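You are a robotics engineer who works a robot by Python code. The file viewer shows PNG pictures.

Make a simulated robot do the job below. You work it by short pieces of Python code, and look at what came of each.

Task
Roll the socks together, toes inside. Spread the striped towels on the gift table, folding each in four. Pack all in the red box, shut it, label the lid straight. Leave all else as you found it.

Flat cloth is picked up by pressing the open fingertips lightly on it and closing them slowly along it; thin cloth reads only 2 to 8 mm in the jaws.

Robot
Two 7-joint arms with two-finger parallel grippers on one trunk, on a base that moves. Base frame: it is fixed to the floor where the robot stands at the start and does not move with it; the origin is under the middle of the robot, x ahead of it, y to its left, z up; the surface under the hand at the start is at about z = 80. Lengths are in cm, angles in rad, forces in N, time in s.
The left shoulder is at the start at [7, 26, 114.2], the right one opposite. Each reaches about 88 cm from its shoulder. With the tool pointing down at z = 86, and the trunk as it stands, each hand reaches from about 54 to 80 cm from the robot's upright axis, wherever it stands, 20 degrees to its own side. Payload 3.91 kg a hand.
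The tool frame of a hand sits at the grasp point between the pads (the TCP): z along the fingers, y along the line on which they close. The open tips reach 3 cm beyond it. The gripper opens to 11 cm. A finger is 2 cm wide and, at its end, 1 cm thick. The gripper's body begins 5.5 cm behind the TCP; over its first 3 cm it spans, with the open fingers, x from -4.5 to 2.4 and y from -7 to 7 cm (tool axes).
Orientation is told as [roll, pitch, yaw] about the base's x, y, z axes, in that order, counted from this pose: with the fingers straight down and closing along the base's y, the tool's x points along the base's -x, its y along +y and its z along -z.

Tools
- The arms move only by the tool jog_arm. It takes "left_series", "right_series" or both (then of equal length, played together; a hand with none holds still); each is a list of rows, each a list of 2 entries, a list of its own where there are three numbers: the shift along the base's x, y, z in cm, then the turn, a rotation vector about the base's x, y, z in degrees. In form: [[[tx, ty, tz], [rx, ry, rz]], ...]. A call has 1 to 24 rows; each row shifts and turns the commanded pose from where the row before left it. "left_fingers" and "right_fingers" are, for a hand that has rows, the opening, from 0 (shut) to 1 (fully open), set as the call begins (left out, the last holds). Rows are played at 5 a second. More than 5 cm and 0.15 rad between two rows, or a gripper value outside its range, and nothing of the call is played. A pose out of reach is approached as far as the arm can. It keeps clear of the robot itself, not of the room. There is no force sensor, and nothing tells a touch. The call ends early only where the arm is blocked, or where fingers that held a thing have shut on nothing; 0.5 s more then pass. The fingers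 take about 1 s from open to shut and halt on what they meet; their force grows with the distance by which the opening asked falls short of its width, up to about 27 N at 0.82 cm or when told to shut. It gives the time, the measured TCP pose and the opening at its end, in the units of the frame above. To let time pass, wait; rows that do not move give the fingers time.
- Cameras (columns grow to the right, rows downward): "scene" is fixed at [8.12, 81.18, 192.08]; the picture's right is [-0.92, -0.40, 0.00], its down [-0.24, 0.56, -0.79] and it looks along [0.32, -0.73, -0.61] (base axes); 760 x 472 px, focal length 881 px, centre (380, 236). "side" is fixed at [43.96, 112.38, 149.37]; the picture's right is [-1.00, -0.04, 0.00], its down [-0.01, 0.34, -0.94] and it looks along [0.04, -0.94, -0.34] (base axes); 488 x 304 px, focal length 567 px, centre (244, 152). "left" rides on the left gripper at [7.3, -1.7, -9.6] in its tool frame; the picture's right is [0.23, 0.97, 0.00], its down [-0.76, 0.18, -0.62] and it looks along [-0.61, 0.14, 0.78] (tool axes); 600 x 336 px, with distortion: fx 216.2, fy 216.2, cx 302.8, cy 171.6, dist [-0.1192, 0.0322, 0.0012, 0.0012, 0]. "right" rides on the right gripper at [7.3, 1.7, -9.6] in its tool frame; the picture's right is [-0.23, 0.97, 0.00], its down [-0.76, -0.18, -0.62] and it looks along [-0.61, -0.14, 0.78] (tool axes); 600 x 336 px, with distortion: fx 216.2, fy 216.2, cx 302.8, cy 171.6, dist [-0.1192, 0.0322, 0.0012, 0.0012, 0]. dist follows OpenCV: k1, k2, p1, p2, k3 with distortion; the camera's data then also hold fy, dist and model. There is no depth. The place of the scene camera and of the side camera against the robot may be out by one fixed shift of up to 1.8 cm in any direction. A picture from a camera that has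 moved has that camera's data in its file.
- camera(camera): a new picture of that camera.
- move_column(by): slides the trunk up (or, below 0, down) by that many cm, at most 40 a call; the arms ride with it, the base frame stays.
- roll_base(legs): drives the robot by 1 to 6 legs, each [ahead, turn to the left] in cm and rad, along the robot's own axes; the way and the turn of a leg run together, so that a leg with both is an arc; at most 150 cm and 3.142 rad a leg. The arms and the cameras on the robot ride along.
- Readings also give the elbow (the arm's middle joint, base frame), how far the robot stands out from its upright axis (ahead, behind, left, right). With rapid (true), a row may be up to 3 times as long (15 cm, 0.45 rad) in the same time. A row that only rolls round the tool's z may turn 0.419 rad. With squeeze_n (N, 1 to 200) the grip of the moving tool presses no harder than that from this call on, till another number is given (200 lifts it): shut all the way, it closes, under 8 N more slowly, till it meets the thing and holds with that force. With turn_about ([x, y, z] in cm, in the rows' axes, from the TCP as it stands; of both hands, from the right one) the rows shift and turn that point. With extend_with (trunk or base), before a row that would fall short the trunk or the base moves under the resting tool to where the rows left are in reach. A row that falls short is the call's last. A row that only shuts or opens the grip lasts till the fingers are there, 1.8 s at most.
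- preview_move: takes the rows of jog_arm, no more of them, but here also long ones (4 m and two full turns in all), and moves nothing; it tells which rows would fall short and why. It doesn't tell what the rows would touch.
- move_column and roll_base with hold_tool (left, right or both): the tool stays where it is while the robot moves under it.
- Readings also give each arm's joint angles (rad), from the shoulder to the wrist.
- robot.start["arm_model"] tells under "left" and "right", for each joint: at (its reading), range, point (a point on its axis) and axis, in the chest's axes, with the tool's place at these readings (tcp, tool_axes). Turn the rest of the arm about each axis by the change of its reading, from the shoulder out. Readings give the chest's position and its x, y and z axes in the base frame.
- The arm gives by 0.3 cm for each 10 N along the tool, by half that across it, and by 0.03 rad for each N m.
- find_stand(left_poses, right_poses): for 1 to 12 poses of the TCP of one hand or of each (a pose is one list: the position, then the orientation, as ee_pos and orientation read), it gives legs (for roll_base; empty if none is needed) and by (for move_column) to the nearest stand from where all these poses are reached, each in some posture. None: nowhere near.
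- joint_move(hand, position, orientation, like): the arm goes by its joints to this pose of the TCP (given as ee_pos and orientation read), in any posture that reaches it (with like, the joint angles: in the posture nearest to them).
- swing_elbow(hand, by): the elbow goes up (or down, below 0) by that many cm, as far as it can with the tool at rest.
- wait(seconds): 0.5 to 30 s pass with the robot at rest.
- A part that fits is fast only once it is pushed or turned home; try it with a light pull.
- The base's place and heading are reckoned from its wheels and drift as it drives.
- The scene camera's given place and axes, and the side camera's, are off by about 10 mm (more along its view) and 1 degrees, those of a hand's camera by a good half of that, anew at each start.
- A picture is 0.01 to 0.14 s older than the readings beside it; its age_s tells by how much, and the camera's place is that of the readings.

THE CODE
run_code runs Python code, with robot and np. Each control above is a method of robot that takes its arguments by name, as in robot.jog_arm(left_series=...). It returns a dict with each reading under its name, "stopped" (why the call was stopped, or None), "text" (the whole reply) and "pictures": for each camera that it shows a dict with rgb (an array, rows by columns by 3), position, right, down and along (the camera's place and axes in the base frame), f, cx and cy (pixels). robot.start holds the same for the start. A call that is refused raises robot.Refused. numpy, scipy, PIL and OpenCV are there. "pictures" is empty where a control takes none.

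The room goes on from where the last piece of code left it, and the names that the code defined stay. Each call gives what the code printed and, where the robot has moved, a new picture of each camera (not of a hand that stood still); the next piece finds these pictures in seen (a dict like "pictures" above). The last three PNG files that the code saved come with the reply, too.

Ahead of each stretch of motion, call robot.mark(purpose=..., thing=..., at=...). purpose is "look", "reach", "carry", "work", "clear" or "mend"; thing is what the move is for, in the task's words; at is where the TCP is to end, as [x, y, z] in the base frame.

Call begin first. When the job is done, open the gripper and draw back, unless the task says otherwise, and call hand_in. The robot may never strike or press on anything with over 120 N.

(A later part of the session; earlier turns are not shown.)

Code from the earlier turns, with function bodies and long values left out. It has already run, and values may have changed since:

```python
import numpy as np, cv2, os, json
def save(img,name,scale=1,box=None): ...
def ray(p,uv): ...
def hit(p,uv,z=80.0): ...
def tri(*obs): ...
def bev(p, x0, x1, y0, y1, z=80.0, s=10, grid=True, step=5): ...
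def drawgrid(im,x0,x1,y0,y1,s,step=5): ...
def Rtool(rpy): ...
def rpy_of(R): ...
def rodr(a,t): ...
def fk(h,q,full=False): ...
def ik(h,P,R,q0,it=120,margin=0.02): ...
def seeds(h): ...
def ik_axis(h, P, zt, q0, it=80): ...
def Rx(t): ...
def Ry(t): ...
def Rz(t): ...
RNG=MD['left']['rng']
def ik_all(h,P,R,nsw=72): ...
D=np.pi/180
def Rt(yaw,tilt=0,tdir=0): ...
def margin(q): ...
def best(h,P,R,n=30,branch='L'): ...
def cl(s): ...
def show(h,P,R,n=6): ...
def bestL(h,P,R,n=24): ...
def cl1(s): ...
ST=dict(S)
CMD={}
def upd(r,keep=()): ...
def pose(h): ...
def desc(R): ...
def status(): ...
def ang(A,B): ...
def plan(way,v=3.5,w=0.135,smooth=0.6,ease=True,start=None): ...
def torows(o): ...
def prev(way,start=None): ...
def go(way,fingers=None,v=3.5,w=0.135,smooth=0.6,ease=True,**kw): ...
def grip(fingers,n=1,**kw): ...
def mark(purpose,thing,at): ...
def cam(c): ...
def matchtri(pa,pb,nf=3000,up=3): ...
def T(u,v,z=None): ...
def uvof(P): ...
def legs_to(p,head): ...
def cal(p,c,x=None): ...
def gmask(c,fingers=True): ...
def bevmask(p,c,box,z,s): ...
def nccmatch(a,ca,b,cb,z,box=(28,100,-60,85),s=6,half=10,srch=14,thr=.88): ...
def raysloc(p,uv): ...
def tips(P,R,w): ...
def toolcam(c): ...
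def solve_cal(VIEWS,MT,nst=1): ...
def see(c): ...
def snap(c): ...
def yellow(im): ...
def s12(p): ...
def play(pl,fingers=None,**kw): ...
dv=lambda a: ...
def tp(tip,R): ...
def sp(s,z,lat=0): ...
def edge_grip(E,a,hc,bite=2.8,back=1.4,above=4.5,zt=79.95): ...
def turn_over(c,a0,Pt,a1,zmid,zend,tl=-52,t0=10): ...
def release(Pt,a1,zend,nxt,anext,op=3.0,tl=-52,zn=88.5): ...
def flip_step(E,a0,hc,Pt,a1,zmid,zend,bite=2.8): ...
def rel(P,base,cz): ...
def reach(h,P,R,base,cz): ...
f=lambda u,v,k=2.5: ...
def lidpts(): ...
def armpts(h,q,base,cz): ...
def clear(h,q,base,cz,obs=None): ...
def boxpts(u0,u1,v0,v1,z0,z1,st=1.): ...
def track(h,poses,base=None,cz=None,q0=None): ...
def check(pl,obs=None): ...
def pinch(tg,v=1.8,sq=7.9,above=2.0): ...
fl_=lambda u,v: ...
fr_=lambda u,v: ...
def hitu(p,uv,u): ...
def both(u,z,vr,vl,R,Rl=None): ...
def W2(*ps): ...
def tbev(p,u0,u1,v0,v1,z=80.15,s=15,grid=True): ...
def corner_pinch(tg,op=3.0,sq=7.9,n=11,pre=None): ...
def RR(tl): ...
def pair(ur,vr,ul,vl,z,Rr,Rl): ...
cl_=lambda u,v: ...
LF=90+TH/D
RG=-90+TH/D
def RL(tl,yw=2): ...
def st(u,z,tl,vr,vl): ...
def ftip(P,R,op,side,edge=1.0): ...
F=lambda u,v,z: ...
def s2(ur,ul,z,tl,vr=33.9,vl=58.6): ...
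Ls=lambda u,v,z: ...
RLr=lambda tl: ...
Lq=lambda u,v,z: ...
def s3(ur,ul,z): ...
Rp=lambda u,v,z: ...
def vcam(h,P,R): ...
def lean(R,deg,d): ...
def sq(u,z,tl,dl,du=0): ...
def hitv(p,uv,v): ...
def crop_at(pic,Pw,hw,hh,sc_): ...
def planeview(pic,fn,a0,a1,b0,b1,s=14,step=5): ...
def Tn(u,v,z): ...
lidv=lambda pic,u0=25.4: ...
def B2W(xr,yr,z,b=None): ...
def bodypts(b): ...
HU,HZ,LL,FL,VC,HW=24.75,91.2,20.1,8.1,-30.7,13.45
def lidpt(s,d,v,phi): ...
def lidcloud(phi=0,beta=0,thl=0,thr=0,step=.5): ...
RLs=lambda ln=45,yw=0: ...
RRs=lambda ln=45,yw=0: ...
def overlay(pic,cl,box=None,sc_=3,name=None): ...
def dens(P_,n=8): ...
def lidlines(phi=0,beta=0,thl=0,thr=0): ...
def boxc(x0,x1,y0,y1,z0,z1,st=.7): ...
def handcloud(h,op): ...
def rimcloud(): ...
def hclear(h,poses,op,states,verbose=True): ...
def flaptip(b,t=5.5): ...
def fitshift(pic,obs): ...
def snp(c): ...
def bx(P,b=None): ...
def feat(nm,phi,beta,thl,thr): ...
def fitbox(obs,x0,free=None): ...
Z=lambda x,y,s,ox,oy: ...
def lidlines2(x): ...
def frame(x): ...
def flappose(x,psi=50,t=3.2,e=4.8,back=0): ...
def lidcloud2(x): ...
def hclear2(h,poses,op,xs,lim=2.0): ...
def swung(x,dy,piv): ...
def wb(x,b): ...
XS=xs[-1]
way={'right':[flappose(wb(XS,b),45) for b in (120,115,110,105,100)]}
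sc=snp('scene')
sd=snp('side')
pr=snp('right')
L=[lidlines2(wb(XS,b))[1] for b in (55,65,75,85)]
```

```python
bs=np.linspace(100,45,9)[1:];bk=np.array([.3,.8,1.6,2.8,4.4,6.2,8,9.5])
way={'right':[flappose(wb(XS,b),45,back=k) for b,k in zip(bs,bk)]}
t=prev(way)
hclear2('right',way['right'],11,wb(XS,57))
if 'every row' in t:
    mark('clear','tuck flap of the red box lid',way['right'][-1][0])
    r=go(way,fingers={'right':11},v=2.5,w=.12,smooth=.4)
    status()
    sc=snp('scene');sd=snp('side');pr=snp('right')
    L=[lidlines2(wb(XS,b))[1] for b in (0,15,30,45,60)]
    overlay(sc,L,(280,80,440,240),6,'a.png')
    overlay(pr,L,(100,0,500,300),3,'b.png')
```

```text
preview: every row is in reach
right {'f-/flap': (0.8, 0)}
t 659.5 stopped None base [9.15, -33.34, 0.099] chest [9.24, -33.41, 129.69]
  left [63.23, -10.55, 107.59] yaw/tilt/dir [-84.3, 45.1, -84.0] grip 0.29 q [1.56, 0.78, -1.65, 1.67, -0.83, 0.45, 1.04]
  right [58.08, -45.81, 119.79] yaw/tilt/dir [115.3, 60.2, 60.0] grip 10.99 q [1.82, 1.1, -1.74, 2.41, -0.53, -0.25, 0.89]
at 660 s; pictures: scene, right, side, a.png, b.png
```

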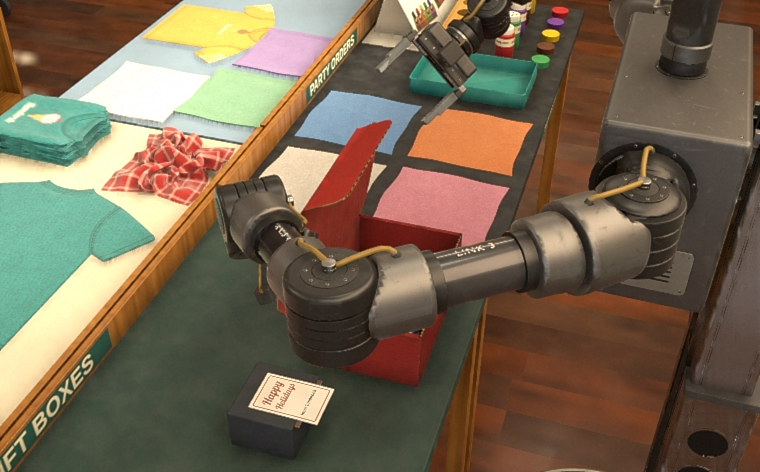

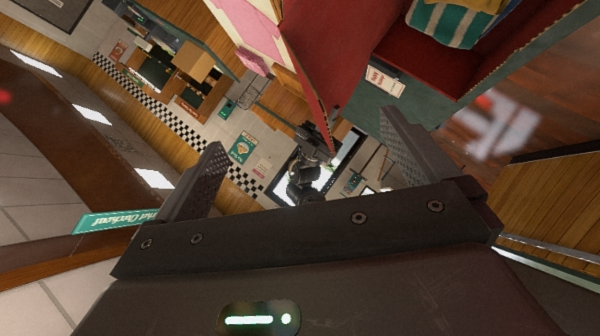

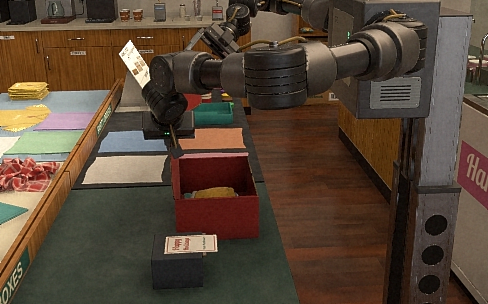

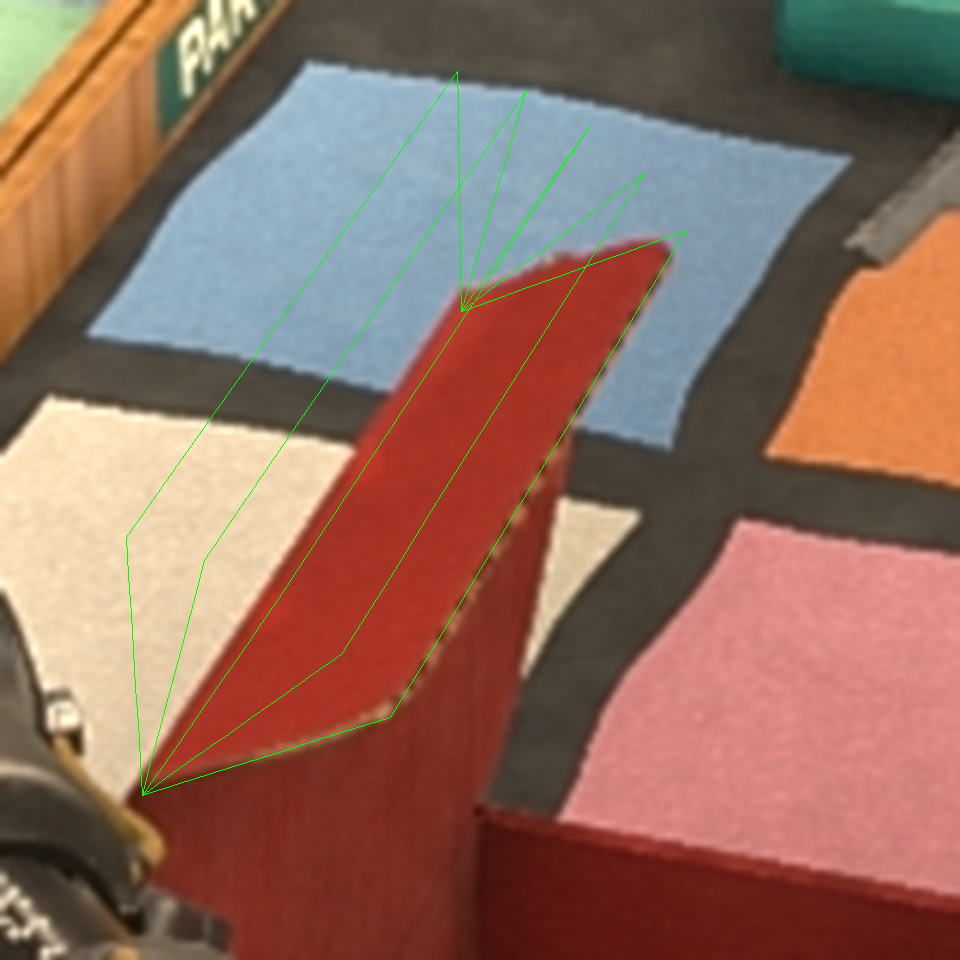

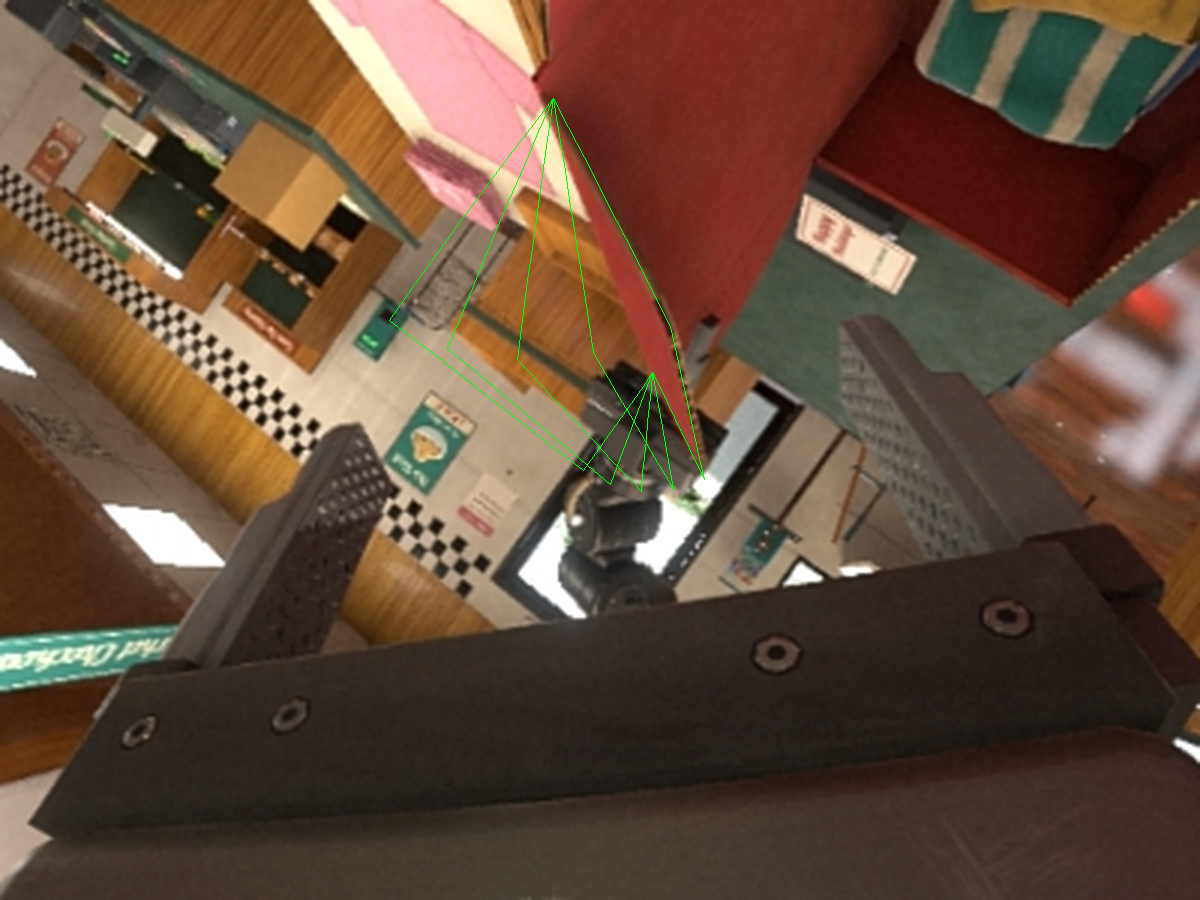

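```python
def wingpose(x,h,psi=45,dt=4,st=13.5,flip=False,back=0,off=0):
    "pinch on the wing; camera outward/low unless flip"
    o,s,d,w=frame(x);sg=1 if h=='left' else -1;th=(x[5] if h=='left' else x[6])*D
    a=np.cos(th)*sg*w+np.sin(th)*d;nrm=-np.sin(th)*sg*w+np.cos(th)*d
    tip=o+sg*HW*w+dt*a+st*s+off*nrm;z=-(np.cos(psi*D)*a+np.sin(psi*D)*s);xx=np.sin(psi*D)*a-np.cos(psi*D)*s
    if flip: xx=-xx
    return tp(tip-back*z,np.c_[xx,np.cross(z,xx),z])
XS=wb(XS,59.5)
def stt(phi,th,b=59.5,x=None):
    y=(XS if x is None else x).copy();y[3]=phi;y[4]=b;y[5]=y[6]=th;return y
xs=[stt(0,t) for t in np.linspace(0,92,9)]+[stt(p,92) for p in np.linspace(0,50,6)[1:]]
print(desc(wingpose(xs[0],'left')[1]),desc(CMD['left'][1]))
b0=np.array(ST['robot x, y, heading']);cz0=ST['chest position'][2]
print(ST['trunk travel left (down, up)'],ST['stands out'])
def bk(b,dist): return [b[0]-dist*np.cos(b[2]),b[1]-dist*np.sin(b[2]),b[2]]
for flip in (False,True):
  for dist in (0,12,24):
    for cz in (115,130):
        b=bk(b0,dist)
        print('flip',flip,'back',dist,'cz',cz,[reach('left',*wingpose(xs[i],'left',flip=flip),b,cz) for i in (0,4,8,10,13)])
```

```text
(np.float64(-84.0), np.float64(45.0), -84) (np.float64(-84.0), np.float64(45.0), -84)
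[-80.8, 13.2] [62.0, 28.0, 58.0, 65.0]
flip False back 0 cz 115 [0.67, 0.25, 0.16, -1.0, -1.0]
flip False back 0 cz 130 [0.71, 0.29, 0.2, 0.08, 0.44]
flip False back 12 cz 115 [0.57, 0.71, 0.05, 0.17, 0.27]
flip False back 12 cz 130 [0.63, 0.74, 0.26, 0.41, 0.55]
flip False back 24 cz 115 [-1.0, 0.71, 0.31, 0.48, 0.51]
flip False back 24 cz 130 [-1.0, 0.81, 0.41, 0.78, 0.55]
flip True back 0 cz 115 [0.67, 0.25, 0.16, -1.0, -1.0]
flip True back 0 cz 130 [0.71, 0.29, 0.2, 0.08, 0.05]
flip True back 12 cz 115 [0.57, 0.71, 0.41, 0.17, 0.27]
flip True back 12 cz 130 [0.63, 0.74, 0.4, 0.41, 0.0]
flip True back 24 cz 115 [-1.0, 0.71, 0.44, 0.41, 0.25]
flip True back 24 cz 130 [-1.0, 0.81, 0.51, 0.8, 0.31]
at 660 s; pictures: none, as the robot has not moved
```

```python
def trackopt(h,poses,base,cz,q0,gain=.15,n=6):
    "follow poses, drifting in the null space away from limits"
    q=np.array(q0,float);o=[];mid=RNG.mean(1);half=(RNG[:,1]-RNG[:,0])/2
    for P,R in poses:
        Pr=rel(P,base,cz);Rr=Rz(-base[2])@R
        q,ok=ik(h,Pr,Rr,q,it=60)
        for _ in range(n):
            p,r,pts,axs=fk(h,q,True);J=np.vstack([np.cross(axs,p-pts).T/30,axs.T]);nv=np.linalg.svd(J)[2][-1]
            cost=lambda q_:np.sum(np.exp(-4*(q_-RNG[:,0]))+np.exp(-4*(RNG[:,1]-q_)))
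            best=min([(cost(q+k*gain*nv),k) for k in (-1,-.3,0,.3,1)])[1]
            if best==0:break
            q2,ok2=ik(h,Pr,Rr,q+best*gain*nv,it=40)
            if ok2:q,ok=q2,ok2
        o.append((q,ok))
    return o
for flip in (False,True):
  for dist in (0,12,18):
    b=bk(b0,dist);cz=130
    ps=[wingpose(x,'left',flip=flip) for x in xs]
    q0=ST['left_joint angles'] if not flip else bestL('left',rel(ps[0][0],b,cz),Rz(-b[2])@ps[0][1],30)[0]
    o=trackopt('left',ps,b,cz,q0)
    print('flip',flip,'back',dist)
    for i in (0,2,4,6,8,10,13): print('   ',i,o[i][0].round(2),o[i][1],round(margin(o[i][0]),2))
```

```text
flip False back 0
    0 [ 1.61  0.81 -1.77  1.66 -0.75  0.49  1.02] True 0.72
    2 [ 1.5   0.94 -1.62  1.98 -0.71  0.02  1.43] True 0.53
    4 [ 1.52  0.9  -1.67  2.23 -0.75 -0.47  1.91] True 0.28
    6 [ 1.85  0.52 -2.09  2.36 -0.94 -0.85  2.87] True 0.14
    8 [ 2.03  0.35 -2.55  2.31 -0.45 -0.94  2.98] False 0.02
    10 [ 0.86  0.51 -1.42  2.43 -0.55 -1.97  1.98] True 0.04
    13 [ 0.57  0.48 -1.08  2.4  -1.45 -1.99  2.53] False 0.02
flip False back 12
    0 [ 1.64  0.48 -1.93  0.99 -0.76  0.86  0.84] True 0.64
    2 [ 1.56  0.71 -1.7   1.47 -0.69  0.28  1.28] True 0.78
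    4 [ 1.5   0.76 -1.61  1.77 -0.72 -0.23  1.7 ] True 0.74
    6 [ 1.59  0.62 -1.72  1.91 -0.89 -0.63  2.31] True 0.58
    8 [ 1.52  0.37 -1.57  1.81 -1.45 -0.83  2.98] False 0.02
    10 [ 0.99  0.51 -1.32  2.1  -0.69 -1.6   2.07] True 0.4
    13 [ 1.41  0.08 -2.55  1.85 -0.38 -1.99  2.94] False 0.02
flip False back 18
    0 [ 1.6   0.26 -2.3   0.52 -0.23  1.25  1.21] True 0.26
    2 [ 1.57  0.56 -1.74  1.13 -0.7   0.46  1.18] True 0.77
    4 [ 1.51  0.65 -1.62  1.5  -0.7  -0.09  1.6 ] True 0.77
    6 [ 1.55  0.56 -1.66  1.66 -0.82 -0.52  2.12] True 0.64
    8 [ 1.56  0.33 -1.64  1.59 -1.23 -0.76  2.76] True 0.24
    10 [ 1.19  0.5  -1.53  1.91 -0.52 -1.42  2.08] True 0.59
    13 [ 1.42  0.06 -2.55  1.73 -0.42 -1.94  2.98] False 0.02
flip True back 0
    0 [ 1.62  0.81 -1.8   1.66 -0.73  0.5  -2.11] True 0.74
    2 [ 1.49  0.94 -1.62  1.98 -0.71  0.02 -1.72] True 0.53
    4 [ 1.54  0.9  -1.69  2.23 -0.73 -0.47 -1.23] True 0.28
    6 [ 1.83  0.53 -2.06  2.36 -0.97 -0.85 -0.27] True 0.15
    8 [ 2.03 -0.05 -2.33  2.32 -1.25 -0.71  0.84] True 0.2
    10 [ 1.98 -0.38 -2.55  2.36 -1.45 -0.84  1.4 ] False 0.02
    13 [ 1.82 -0.38 -2.55  2.08 -1.45 -0.92  1.22] False 0.02
flip True back 12
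    0 [ 1.66  0.49 -2.01  1.01 -0.65  0.88 -2.22] True 0.56
    2 [ 1.57  0.71 -1.72  1.47 -0.67  0.29 -1.86] True 0.79
    4 [ 1.51  0.75 -1.63  1.77 -0.71 -0.22 -1.44] True 0.74
    6 [ 1.63  0.61 -1.78  1.92 -0.85 -0.62 -0.81] True 0.6
    8 [ 1.85  0.24 -2.1   1.87 -1.11 -0.65  0.08] True 0.35
    10 [ 1.83 -0.18 -2.55  2.05 -1.45 -1.04  1.07] False 0.02
    13 [ 1.41  0.08 -2.55  1.85 -0.38 -1.99 -0.2 ] False 0.02
flip True back 18
    0 [ 1.6   0.25 -2.29  0.51 -0.26  1.25 -1.96] True 0.27
    2 [ 1.58  0.56 -1.78  1.14 -0.67  0.47 -1.94] True 0.79
    4 [ 1.53  0.65 -1.65  1.5  -0.68 -0.08 -1.52] True 0.79
    6 [ 1.57  0.56 -1.7   1.67 -0.8  -0.51 -1.  ] True 0.66
    8 [ 1.75  0.28 -1.97  1.62 -1.04 -0.61 -0.23] True 0.42
    10 [ 1.3   0.43 -1.59  1.88 -1.   -1.38 -0.54] True 0.46
    13 [ 1.32  0.13 -2.33  1.68 -0.87 -1.99  0.09] True 0.02
at 660 s; pictures: none, as the robot has not moved
```

```python
PS,DT,STP=75,8.9,13.0
wp=lambda x,h,**k: wingpose(x,h,**{**dict(psi=PS,dt=DT,st=STP,flip=True),**k})
xs=[stt(0,t) for t in np.linspace(0,92,9)]+[stt(p,92) for p in np.linspace(0,46,6)[1:]]
for h in ('left','right'):
    ps=[wp(x,h) for x in xs]
    print(desc(ps[0][1]),desc(ps[8][1]),desc(ps[-1][1]),uvof(ps[0][0]).round(1),uvof(ps[-1][0]).round(1))
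    hclear2(h,ps,.3,xs,2.5)
for dist in (0,8,14,20):
  for cz in (120,130,138):
    b=bk(b0,dist);ps=[wp(x,'left') for x in xs]
    q0=bestL('left',rel(ps[0][0],b,cz),Rz(-b[2])@ps[0][1],30)[0]
    if q0 is None: print(dist,cz,'none');continue
    o=trackopt('left',ps,b,cz,q0)
    print('back',dist,'cz',cz,[round(margin(q),2) if ok else -1 for q,ok in o],o[0][0].round(1),o[-1][0].round(1))
```

```text
(np.float64(96.0), np.float64(15.0), -84) (np.float64(-172.0), np.float64(15.0), 8) (np.float64(-171.8), np.float64(61.0), 7) [ 24.7  -7.6 107.1] [  6.6 -17.6  95.3]
left {'f+/wl': (0.2, 13), 'f+/box': (1.9, 13), 'f-/wl': (0.2, 13), 'f-/box': (1.5, 13), 'body/flap': (2.2, 8)}
(np.float64(-84.0), np.float64(15.0), 96) (np.float64(-176.0), np.float64(15.0), 4) (np.float64(-176.3), np.float64(61.0), 5) [ 24.7 -53.8 107.1] [  6.6 -43.8  95.3]
right {'f+/wr': (0.2, 13), 'f+/box': (1.5, 13), 'f-/wr': (0.2, 13), 'f-/box': (2.0, 13), 'body/flap': (2.1, 8)}
back 0 cz 120 [np.float64(0.41), np.float64(0.43), np.float64(0.41), np.float64(0.42), np.float64(0.39), np.float64(0.33), np.float64(0.3), np.float64(0.3), np.float64(0.33), np.float64(0.13), -1, -1, -1, -1] [ 2.1  0.6 -2.1  1.7 -1.1  0.6 -2. ] [ 2.  -0.4 -2.4  2.5 -1.4 -0.8  1.5]
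back 0 cz 130 [np.float64(0.46), np.float64(0.45), np.float64(0.46), np.float64(0.46), np.float64(0.39), np.float64(0.33), np.float64(0.3), np.float64(0.3), np.float64(0.33), np.float64(0.16), np.float64(0.04), -1, -1, -1] [ 1.9  0.6 -2.1  1.7 -1.   0.4 -2. ] [ 1.9 -0.4 -2.5  2.5 -1.4 -0.9  1.5]
back 0 cz 138 [np.float64(0.49), np.float64(0.5), np.float64(0.49), np.float64(0.49), np.float64(0.46), np.float64(0.4), np.float64(0.37), np.float64(0.37), np.float64(0.39), np.float64(0.26), np.float64(0.15), -1, -1, -1] [ 1.7  0.6 -2.   1.6 -1.   0.2 -2.1] [ 1.5 -0.4 -2.5  2.  -1.4 -0.9  1.2]
back 8 cz 120 [np.float64(0.35), np.float64(0.4), np.float64(0.43), np.float64(0.43), np.float64(0.42), np.float64(0.41), np.float64(0.42), np.float64(0.4), np.float64(0.41), np.float64(0.41), np.float64(0.24), np.float64(0.11), np.float64(0.03), -1] [ 2.1  0.4 -2.2  1.2 -1.1  0.7 -2.2] [ 2.  -0.4 -2.5  2.4 -1.4 -0.9  1.4]
back 8 cz 130 [np.float64(0.43), np.float64(0.47), np.float64(0.47), np.float64(0.47), np.float64(0.45), np.float64(0.46), np.float64(0.43), np.float64(0.43), np.float64(0.39), np.float64(0.38), np.float64(0.31), np.float64(0.17), -1, -1] [ 1.9  0.4 -2.1  1.3 -1.   0.6 -2.2] [ 1.8 -0.4 -2.5  2.1 -1.4 -0.8  1.3]
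back 8 cz 138 [np.float64(0.47), np.float64(0.49), np.float64(0.5), np.float64(0.49), np.float64(0.5), np.float64(0.47), np.float64(0.45), np.float64(0.43), np.float64(0.41), np.float64(0.37), np.float64(0.29), np.float64(0.13), -1, np.float64(0.25)] [ 1.7  0.4 -2.1  1.2 -1.   0.5 -2.3] [ 1.1  0.3 -2.1  2.  -0.8 -1.8 -0.3]
back 14 cz 120 [np.float64(0.12), np.float64(0.32), np.float64(0.4), np.float64(0.41), np.float64(0.42), np.float64(0.43), np.float64(0.4), np.float64(0.4), np.float64(0.39), np.float64(0.39), np.float64(0.37), np.float64(0.33), np.float64(0.19), -1] [ 2.   0.2 -2.4  0.8 -1.   1.  -2.3] [ 1.9 -0.3 -2.5  2.2 -1.4 -0.9  1.3]
back 14 cz 130 [np.float64(0.26), np.float64(0.43), np.float64(0.46), np.float64(0.47), np.float64(0.46), np.float64(0.46), np.float64(0.45), np.float64(0.41), np.float64(0.39), np.float64(0.41), np.float64(0.36), np.float64(0.27), np.float64(0.09), -1] [ 1.8  0.2 -2.3  0.8 -1.   0.8 -2.4] [ 1.7 -0.4 -2.5  2.  -1.4 -0.8  1.2]
back 14 cz 138 [np.float64(0.28), np.float64(0.47), np.float64(0.49), np.float64(0.51), np.float64(0.49), np.float64(0.48), np.float64(0.46), np.float64(0.44), np.float64(0.41), np.float64(0.41), np.float64(0.36), np.float64(0.29), np.float64(0.25), np.float64(0.36)] [ 1.6  0.2 -2.3  0.7 -0.9  0.8 -2.4] [ 1.3  0.2 -2.2  1.9 -0.8 -1.5 -0.2]
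20 120 none
20 130 none
20 138 none
at 660 s; pictures: none, as the robot has not moved
```

```python
def manifold(h,P,R,base,cz,q0,step=.08,n=60):
    "samples of the self-motion curve through q0 (within limits)"
    Pr=rel(P,base,cz);Rr=Rz(-base[2])@R;out=[]
    q,ok=ik(h,Pr,Rr,q0,it=80)
    if not ok: return []
    out.append(q)
    for sg in (1,-1):
        c=q.copy();last=None
        for _ in range(n):
            p,r,pts,axs=fk(h,c,True);J=np.vstack([np.cross(axs,p-pts).T/30,axs.T]);nv=np.linalg.svd(J)[2][-1]
            if last is None: nv=nv*sg*np.sign(nv[0])
            elif nv@last<0: nv=-nv
            last=nv;c2,ok=ik(h,Pr,Rr,c+step*nv,it=15)
            if not ok or margin(c2)<.03 and margin(c2)<=margin(c): break
            c=c2;out.append(c)
    return out
def dpm(h,poses,base,cz,q0=None,jump=.6):
    if q0 is None: q0=bestL(h,rel(poses[0][0],base,cz),Rz(-base[2])@poses[0][1],30)[0]
    if q0 is None: return None
    cur=[(q,margin(q),[q]) for q in manifold(h,*poses[0],base,cz,q0)];res=[max(c[1] for c in cur)]
    for P,R in poses[1:]:
        M=[]
        for c in sorted(cur,key=lambda c:-c[1])[:40:6]:
            q,ok=ik(h,rel(P,base,cz),Rz(-base[2])@R,c[0],it=60)
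            if ok and (not M or min(np.abs(q-m).max() for m in M)>.15): M+=manifold(h,P,R,base,cz,q)
        new=[]
        for m in M:
            cs=[c for c in cur if np.abs(c[0]-m).max()<jump]
            if cs: c=max(cs,key=lambda c:c[1]);new.append((m,min(c[1],margin(m)),c[2]+[m]))
        if not new: return res+[-1],None
        cur=new;res.append(max(c[1] for c in cur))
    return res,max(cur,key=lambda c:c[1]+.01*margin(c[0]))[2]
xs=[stt(0,t) for t in np.linspace(0,92,9)]+[stt(p,92) for p in np.linspace(0,44,6)[1:]]
import time;t0=time.time()
for dist,cz in ((0,140),(6,140),(10,135),(10,142),(14,130),(14,138)):
    b=bk(b0,dist);ps=[wp(x,'left') for x in xs];r_=dpm('left',ps,b,cz)
    print('back',dist,'cz',cz,np.round(r_[0],2),None if r_[1] is None else (r_[1][0].round(1),r_[1][8].round(1),r_[1][-1].round(1)),round(time.time()-t0))
```

```text
back 0 cz 140 [ 0.51  0.51  0.51  0.51  0.48  0.43  0.4   0.4   0.38  0.3   0.16 -1.  ] None 0
back 6 cz 140 [ 0.51  0.51  0.51  0.51  0.51  0.51  0.48  0.45  0.42  0.37  0.29  0.11 -1.  ] None 0
back 10 cz 135 [ 0.46  0.46  0.46  0.46  0.46  0.46  0.46  0.45  0.43  0.4   0.33  0.23 -1.  ] None 1
back 10 cz 142 [0.48 0.48 0.48 0.48 0.48 0.48 0.48 0.47 0.45 0.41 0.38 0.27 0.27 0.27] (array([ 1.6,  0.3, -2.1,  1. , -1. ,  0.5, -2.4]), array([ 1.7,  0.2, -2.1,  1.7, -1. , -0.2, -0.1]), array([ 1.1,  0.2, -2.2,  1.8, -1. , -1.6,  0. ])) 1
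back 14 cz 130 [ 0.35  0.35  0.35  0.35  0.35  0.35  0.35  0.35  0.35  0.35  0.35  0.31  0.15 -1.  ] None 1
back 14 cz 138 [0.38 0.38 0.38 0.38 0.38 0.38 0.38 0.38 0.38 0.38 0.38 0.35 0.29 0.29] (array([ 1.6,  0.2, -2.2,  0.6, -1.1,  0.7, -2.5]), array([ 1.7,  0.2, -2.1,  1.5, -1.1, -0.1, -0.2]), array([ 1.2,  0.3, -2.1,  1.9, -1. , -1.5, -0. ])) 1
at 660 s; pictures: none, as the robot has not moved
```

```python
xs2=[stt(p,92) for p in np.linspace(0,46,7)]
for dist,cz in ((14,138),(14,143),(18,138),(22,130),(22,138),(26,130),(26,138),(30,130)):
    b=bk(b0,dist);ps=[wp(x,'left') for x in xs2];r_=dpm('left',ps,b,cz)
    if r_ is None: print(dist,cz,None);continue
    q0=bestL('left',rel(ps[0][0],b,cz),Rz(-b[2])@ps[0][1],30)[0]
    o=trackopt('left',ps,b,cz,q0)
    print('back',dist,'cz',cz,np.round(r_[0],2),'greedy',np.round([margin(q) if ok else -1 for q,ok in o],2),o[-1][0].round(1))
for dist,cz in ((10,135),(12,135),(12,140),(14,135),(14,140),(16,135),(16,138)):
    b=bk(b0,dist);print(dist,cz,[reach(h,*wp(stt(0,0),h,back=k),b,cz) for h in ('left','right') for k in (0,6)])
```

```text
back 14 cz 138 [0.44 0.43 0.43 0.37 0.31 0.31 0.31] greedy [0.41 0.41 0.39 0.34 0.26 0.33 0.36] [ 1.3  0.2 -2.2  1.9 -0.8 -1.5 -0.1]
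back 14 cz 143 [0.45 0.45 0.45 0.45 0.45 0.37 0.13] greedy [0.41 0.43 0.41 0.39 0.68 0.38 0.12] [ 1.3  0.1 -2.4  1.7 -0.7 -1.5 -0. ]
back 18 cz 138 [0.45 0.45 0.45 0.45 0.45 0.45 0.22] greedy [0.41 0.41 0.42 0.41 0.38 0.66 0.21] [ 1.4  0.2 -2.4  1.8 -0.4 -1.4 -0.4]
back 22 cz 130 [0.41 0.41 0.41 0.41 0.41 0.41 0.41] greedy [0.39 0.41 0.42 0.41 0.38 0.33 0.62] [ 1.3  0.5 -1.9  1.9 -0.2 -1.4 -1. ]
back 22 cz 138 [0.45 0.45 0.45 0.45 0.45 0.45 0.37] greedy [0.39 0.43 0.44 0.45 0.6  0.76 0.69] [ 0.9  0.4 -1.8  1.6  0.8 -1.1 -2.1]
back 26 cz 130 [0.37 0.37 0.37 0.37 0.37 0.37 0.37] greedy [0.37 0.4  0.44 0.43 0.45 0.67 0.75] [ 1.   0.5 -1.7  1.7  0.2 -1.3 -1.7]
back 26 cz 138 [0.4 0.4 0.4 0.4 0.4 0.4 0.4] greedy [0.39 0.43 0.47 0.5  0.77 0.84 0.81] [ 0.8  0.4 -1.6  1.5  0.5 -1.1 -1.9]
back 30 cz 130 [ 0. -1.] greedy [0.   0.39 0.44 0.47 0.51 0.82 0.84] [ 1.   0.4 -1.5  1.6  0.1 -1.2 -1.7]
10 135 [0.41, 0.41, 0.41, 0.41]
12 135 [0.41, 0.37, 0.41, 0.35]
12 140 [0.41, 0.41, 0.41, 0.41]
14 135 [0.36, 0.31, 0.34, 0.31]
14 140 [0.39, 0.34, 0.35, 0.31]
16 135 [0.13, 0.09, 0.08, 0.05]
16 138 [0.11, 0.12, 0.06, 0.07]
at 660 s; pictures: none, as the robot has not moved
```

```python
P,R=CMD['left']
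hclear2('left',[(P+np.array([0,0,k]),R) for k in np.linspace(0,8,9)]+[(P+np.array([0,0,8])-k*np.array([np.cos(b0[2]),np.sin(b0[2]),0]),R) for k in np.linspace(0,12,13)],3.5,XS,2.5)
mark('reach','side wings of the red box lid',wp(stt(0,0),'left')[0])
r=grip({'left':3.5},1,squeeze_n=200)
r=upd(robot.move_column(by=8));status()
r=upd(robot.roll_base(legs=[[-12,0]]));status()
overlay(snp('scene'),lidlines2(XS),(230,60,530,400),3,'a.png')
overlay(snp('side'),lidlines2(XS),(100,40,330,304),4,'b.png')
```

```text
left {'f+/flap': (2.2, 17), 'f+/wl': (1.8, 0), 'f-/lid': (2.2, 5), 'f-/flap': (2.1, 6), 'f-/wl': (1.6, 0), 'body/wl': (2.4, 0)}
t 662.0 stopped None base [9.15, -33.34, 0.099] chest [9.29, -33.42, 137.71]
  left [63.33, -10.57, 115.54] yaw/tilt/dir [-84.0, 45.3, -84.0] grip 3.48 q [1.57, 0.78, -1.68, 1.66, -0.81, 0.46, 1.04]
  right [58.14, -45.79, 127.69] yaw/tilt/dir [115.3, 60.2, 60.0] grip 10.99 q [1.81, 1.1, -1.73, 2.41, -0.53, -0.25, 0.89]
t 663.8 stopped None base [-2.68, -34.37, 0.1] chest [-2.33, -34.59, 137.7]
  left [51.62, -11.7, 115.54] yaw/tilt/dir [-84.1, 45.1, -84.0] grip 3.48 q [1.58, 0.78, -1.68, 1.67, -0.81, 0.46, 1.05]
  right [46.51, -46.95, 127.69] yaw/tilt/dir [115.3, 60.2, 60.0] grip 10.99 q [1.82, 1.1, -1.73, 2.41, -0.53, -0.25, 0.89]
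at 664 s; pictures: scene, right, left, side, a.png, b.png
```

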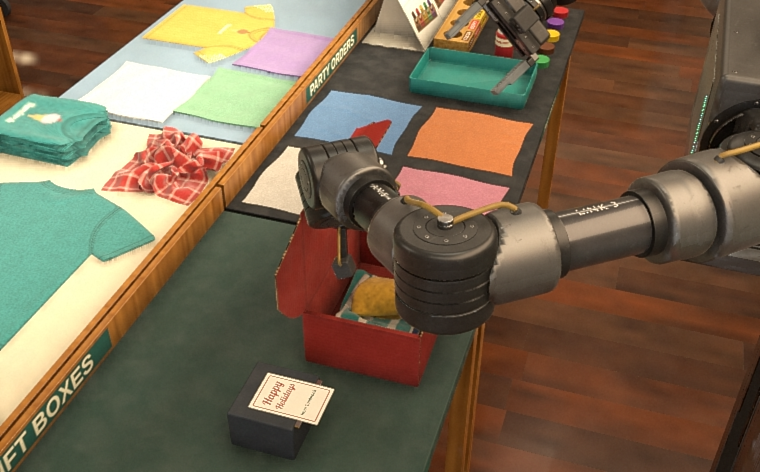

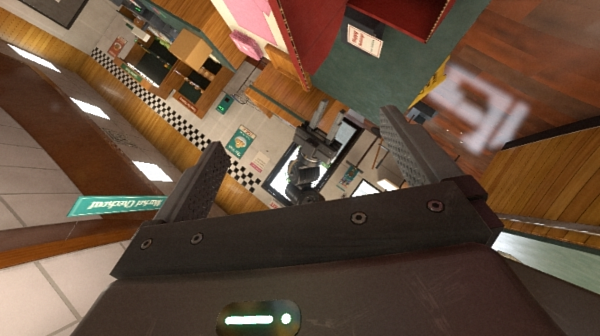

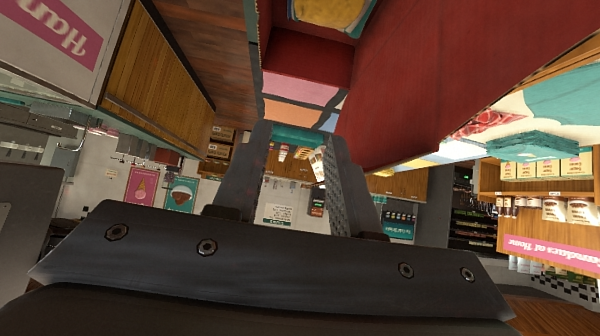

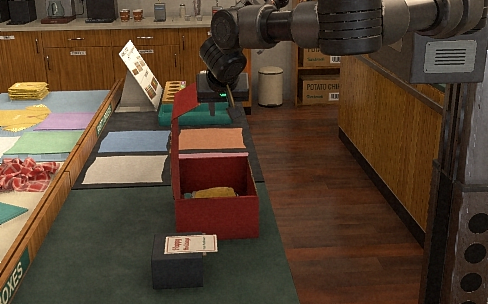

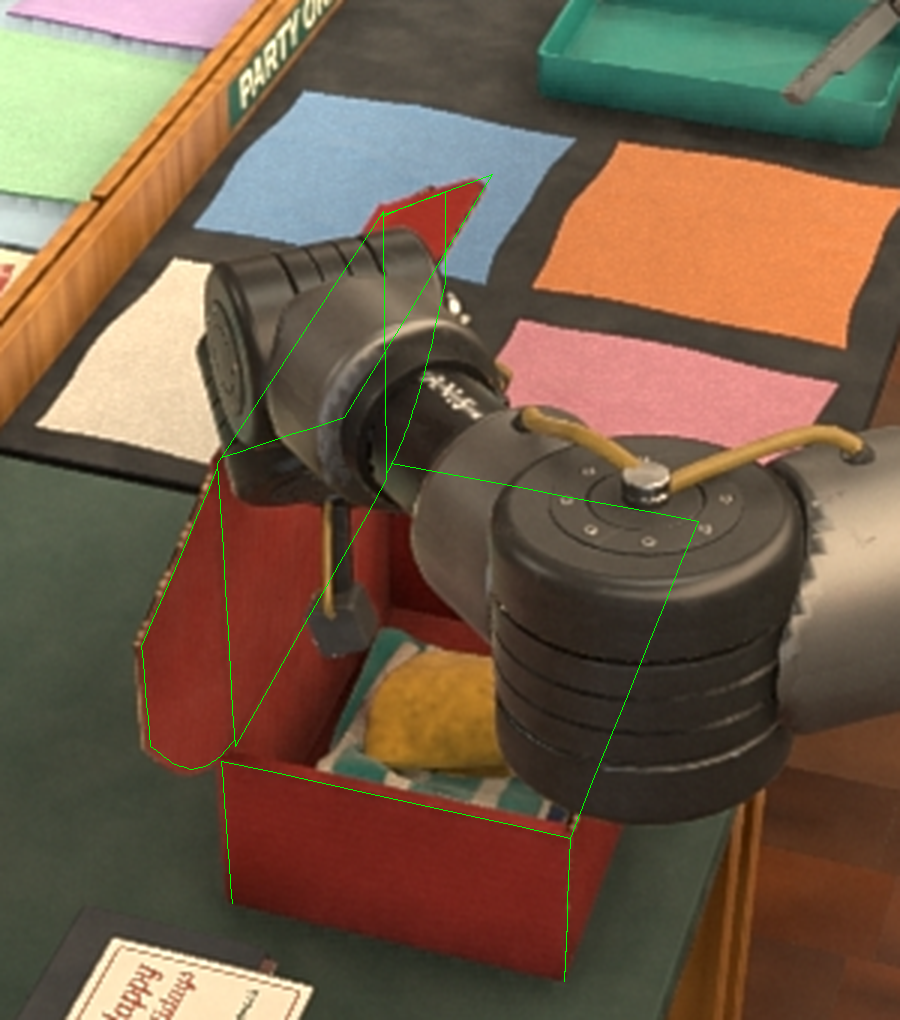

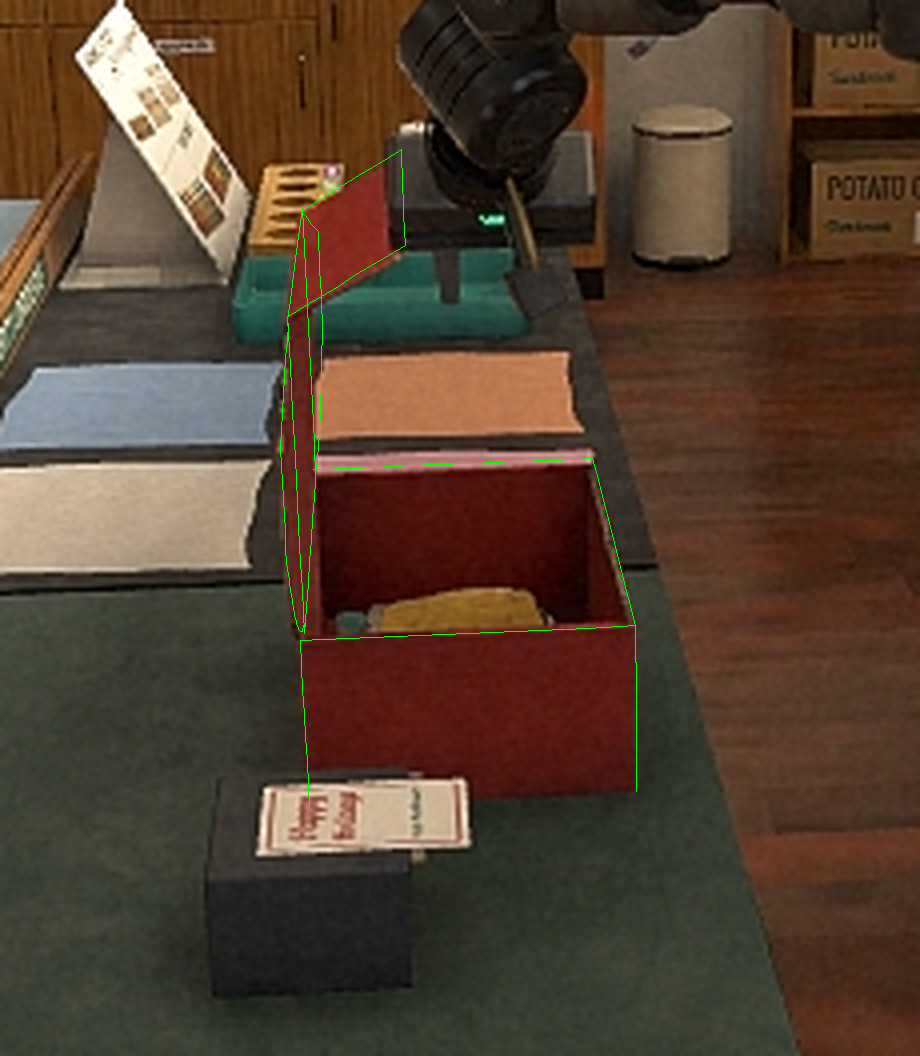

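```python
X0=XS.copy()
gl=wp(X0,'left',back=7);gr=wp(X0,'right',back=7)
ml=(T(19,-6,118),Rt(186,28,RG));mr=(T(16,-54,121),Rt(195,32,LF-20))
way={'left':[ml,gl],'right':[mr,gr]}
t=prev(way)
pl=plan(way,3.5,.135,.8)
for h in pl:
    hclear2(h,pl[h],4,X0,4);o,_,_=track(h,pl[h]);print(len(pl[h]),np.round([margin(q) if ok else -1 for q,ok in o],2))
```

```text
Traceback (most recent call last):
  File "code235", line 3, in wingpose
    o,s,d,w=frame(x);sg=1 if h=='left' else -1;th=(x[5] if h=='left' else x[6])*D
            ~~~~~^^^
  File "code220", line 3, in frame
    o=bx(lidpt(0,0,VC,x[3]),x[:3]);return o,bx(lidpt(1,0,VC,x[3]),x[:3])-o,bx(lidpt(0,1,VC,x[3]),x[:3])-o,bx(lidpt(0,0,VC+1,x[3]),x[:3])-o
  File "code219", line 6, in bx
    return Tn(BC[0]+b[0]+c*d[...,0]-s*d[...,1],BC[1]+b[1]+s*d[...,0]+c*d[...,1],P[...,2])
  File "code203", line 16, in Tn
    return np.stack([X0+u*np.cos(TH)-v*np.sin(TH),u*np.sin(TH)+v*np.cos(TH),z],-1)
           ~~~~~~~~^^^^^^^^^^^^^^^^^^^^^^^^^^^^^^^^^^^^^^^^^^^^^^^^^^^^^^^^^^^^^^^
ValueError: all input arrays must have the same shape
at 664 s; pictures: none, as the robot has not moved
```

```python
X0=0.0
d_=way['right'][-1][0]-flappose(wb(XS,45),45,back=9.5)[0];print(d_)
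X0=float(round(d_[0],4));print(X0,uvof(np.array([63.22,-10.58,107.58])))
XA=XS.copy()
gl=wp(XA,'left',back=7);gr=wp(XA,'right',back=7)
ml=(T(19,-6,118),Rt(186,28,RG));mr=(T(16,-54,121),Rt(195,32,LF-20))
way={'left':[ml,gl],'right':[mr,gr]}
t=prev(way)
pl=plan(way,3.5,.135,.8)
for h in pl:
    hclear2(h,pl[h],4,XA,4);o,_,_=track(h,pl[h]);print(len(pl[h]),np.round([margin(q) if ok else -1 for q,ok in o],2))
```

```text
[37.19105373  0.          0.        ]
37.1911 [ 24.78555524 -13.23315105 107.58      ]
preview: every row is in reach
left {'f+/flap': (2.9, 0)}
26 [0.66 0.65 0.63 0.62 0.61 0.6  0.6  0.6  0.57 0.53 0.49 0.45 0.41 0.37 0.32 0.28 0.23 0.18 0.14 0.09 0.05 0.02 0.02 0.02 0.02 0.02]
right {}
26 [0.11 0.15 0.21 0.27 0.33 0.4  0.46 0.52 0.58 0.64 0.68 0.65 0.61 0.58 0.55 0.51 0.48 0.44 0.4  0.35 0.31 0.26 0.22 0.17 0.13 0.1 ]
at 664 s; pictures: scene, side
```

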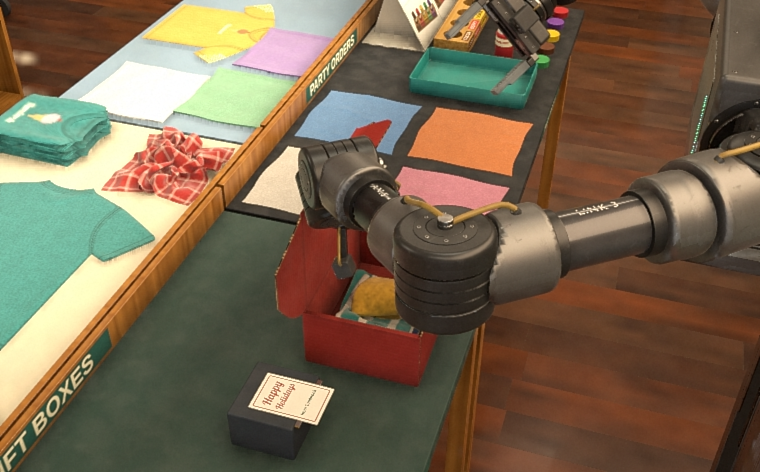

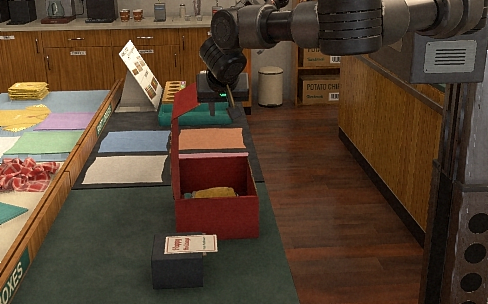

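```python
mark('reach','side wings of the red box lid',wp(XA,'left')[0])
r=play(pl,{'left':4,'right':4});status()
pL=snp('left');pR=snp('right')
overlay(pL,lidlines2(XA),None,2.2,'a.png');overlay(pR,lidlines2(XA),None,2.2,'b.png')
overlay(snp('scene'),lidlines2(XA),(230,60,530,400),3,'c.png')
```

```text
t 669.9 stopped None base [-2.67, -34.37, 0.1] chest [-2.49, -34.58, 137.61]
  left [62.47, -3.08, 114.03] yaw/tilt/dir [94.5, 15.1, -84.0] grip 3.97 q [1.85, 0.32, -2.32, 1.02, -0.89, 0.74, -2.3]
  right [66.63, -52.79, 113.98] yaw/tilt/dir [-87.4, 15.0, 91.0] grip 3.97 q [1.84, 0.37, -2.24, 1.09, -0.93, 0.65, -2.23]
at 670 s; pictures: scene, right, left, side, a.png, b.png, c.png
```

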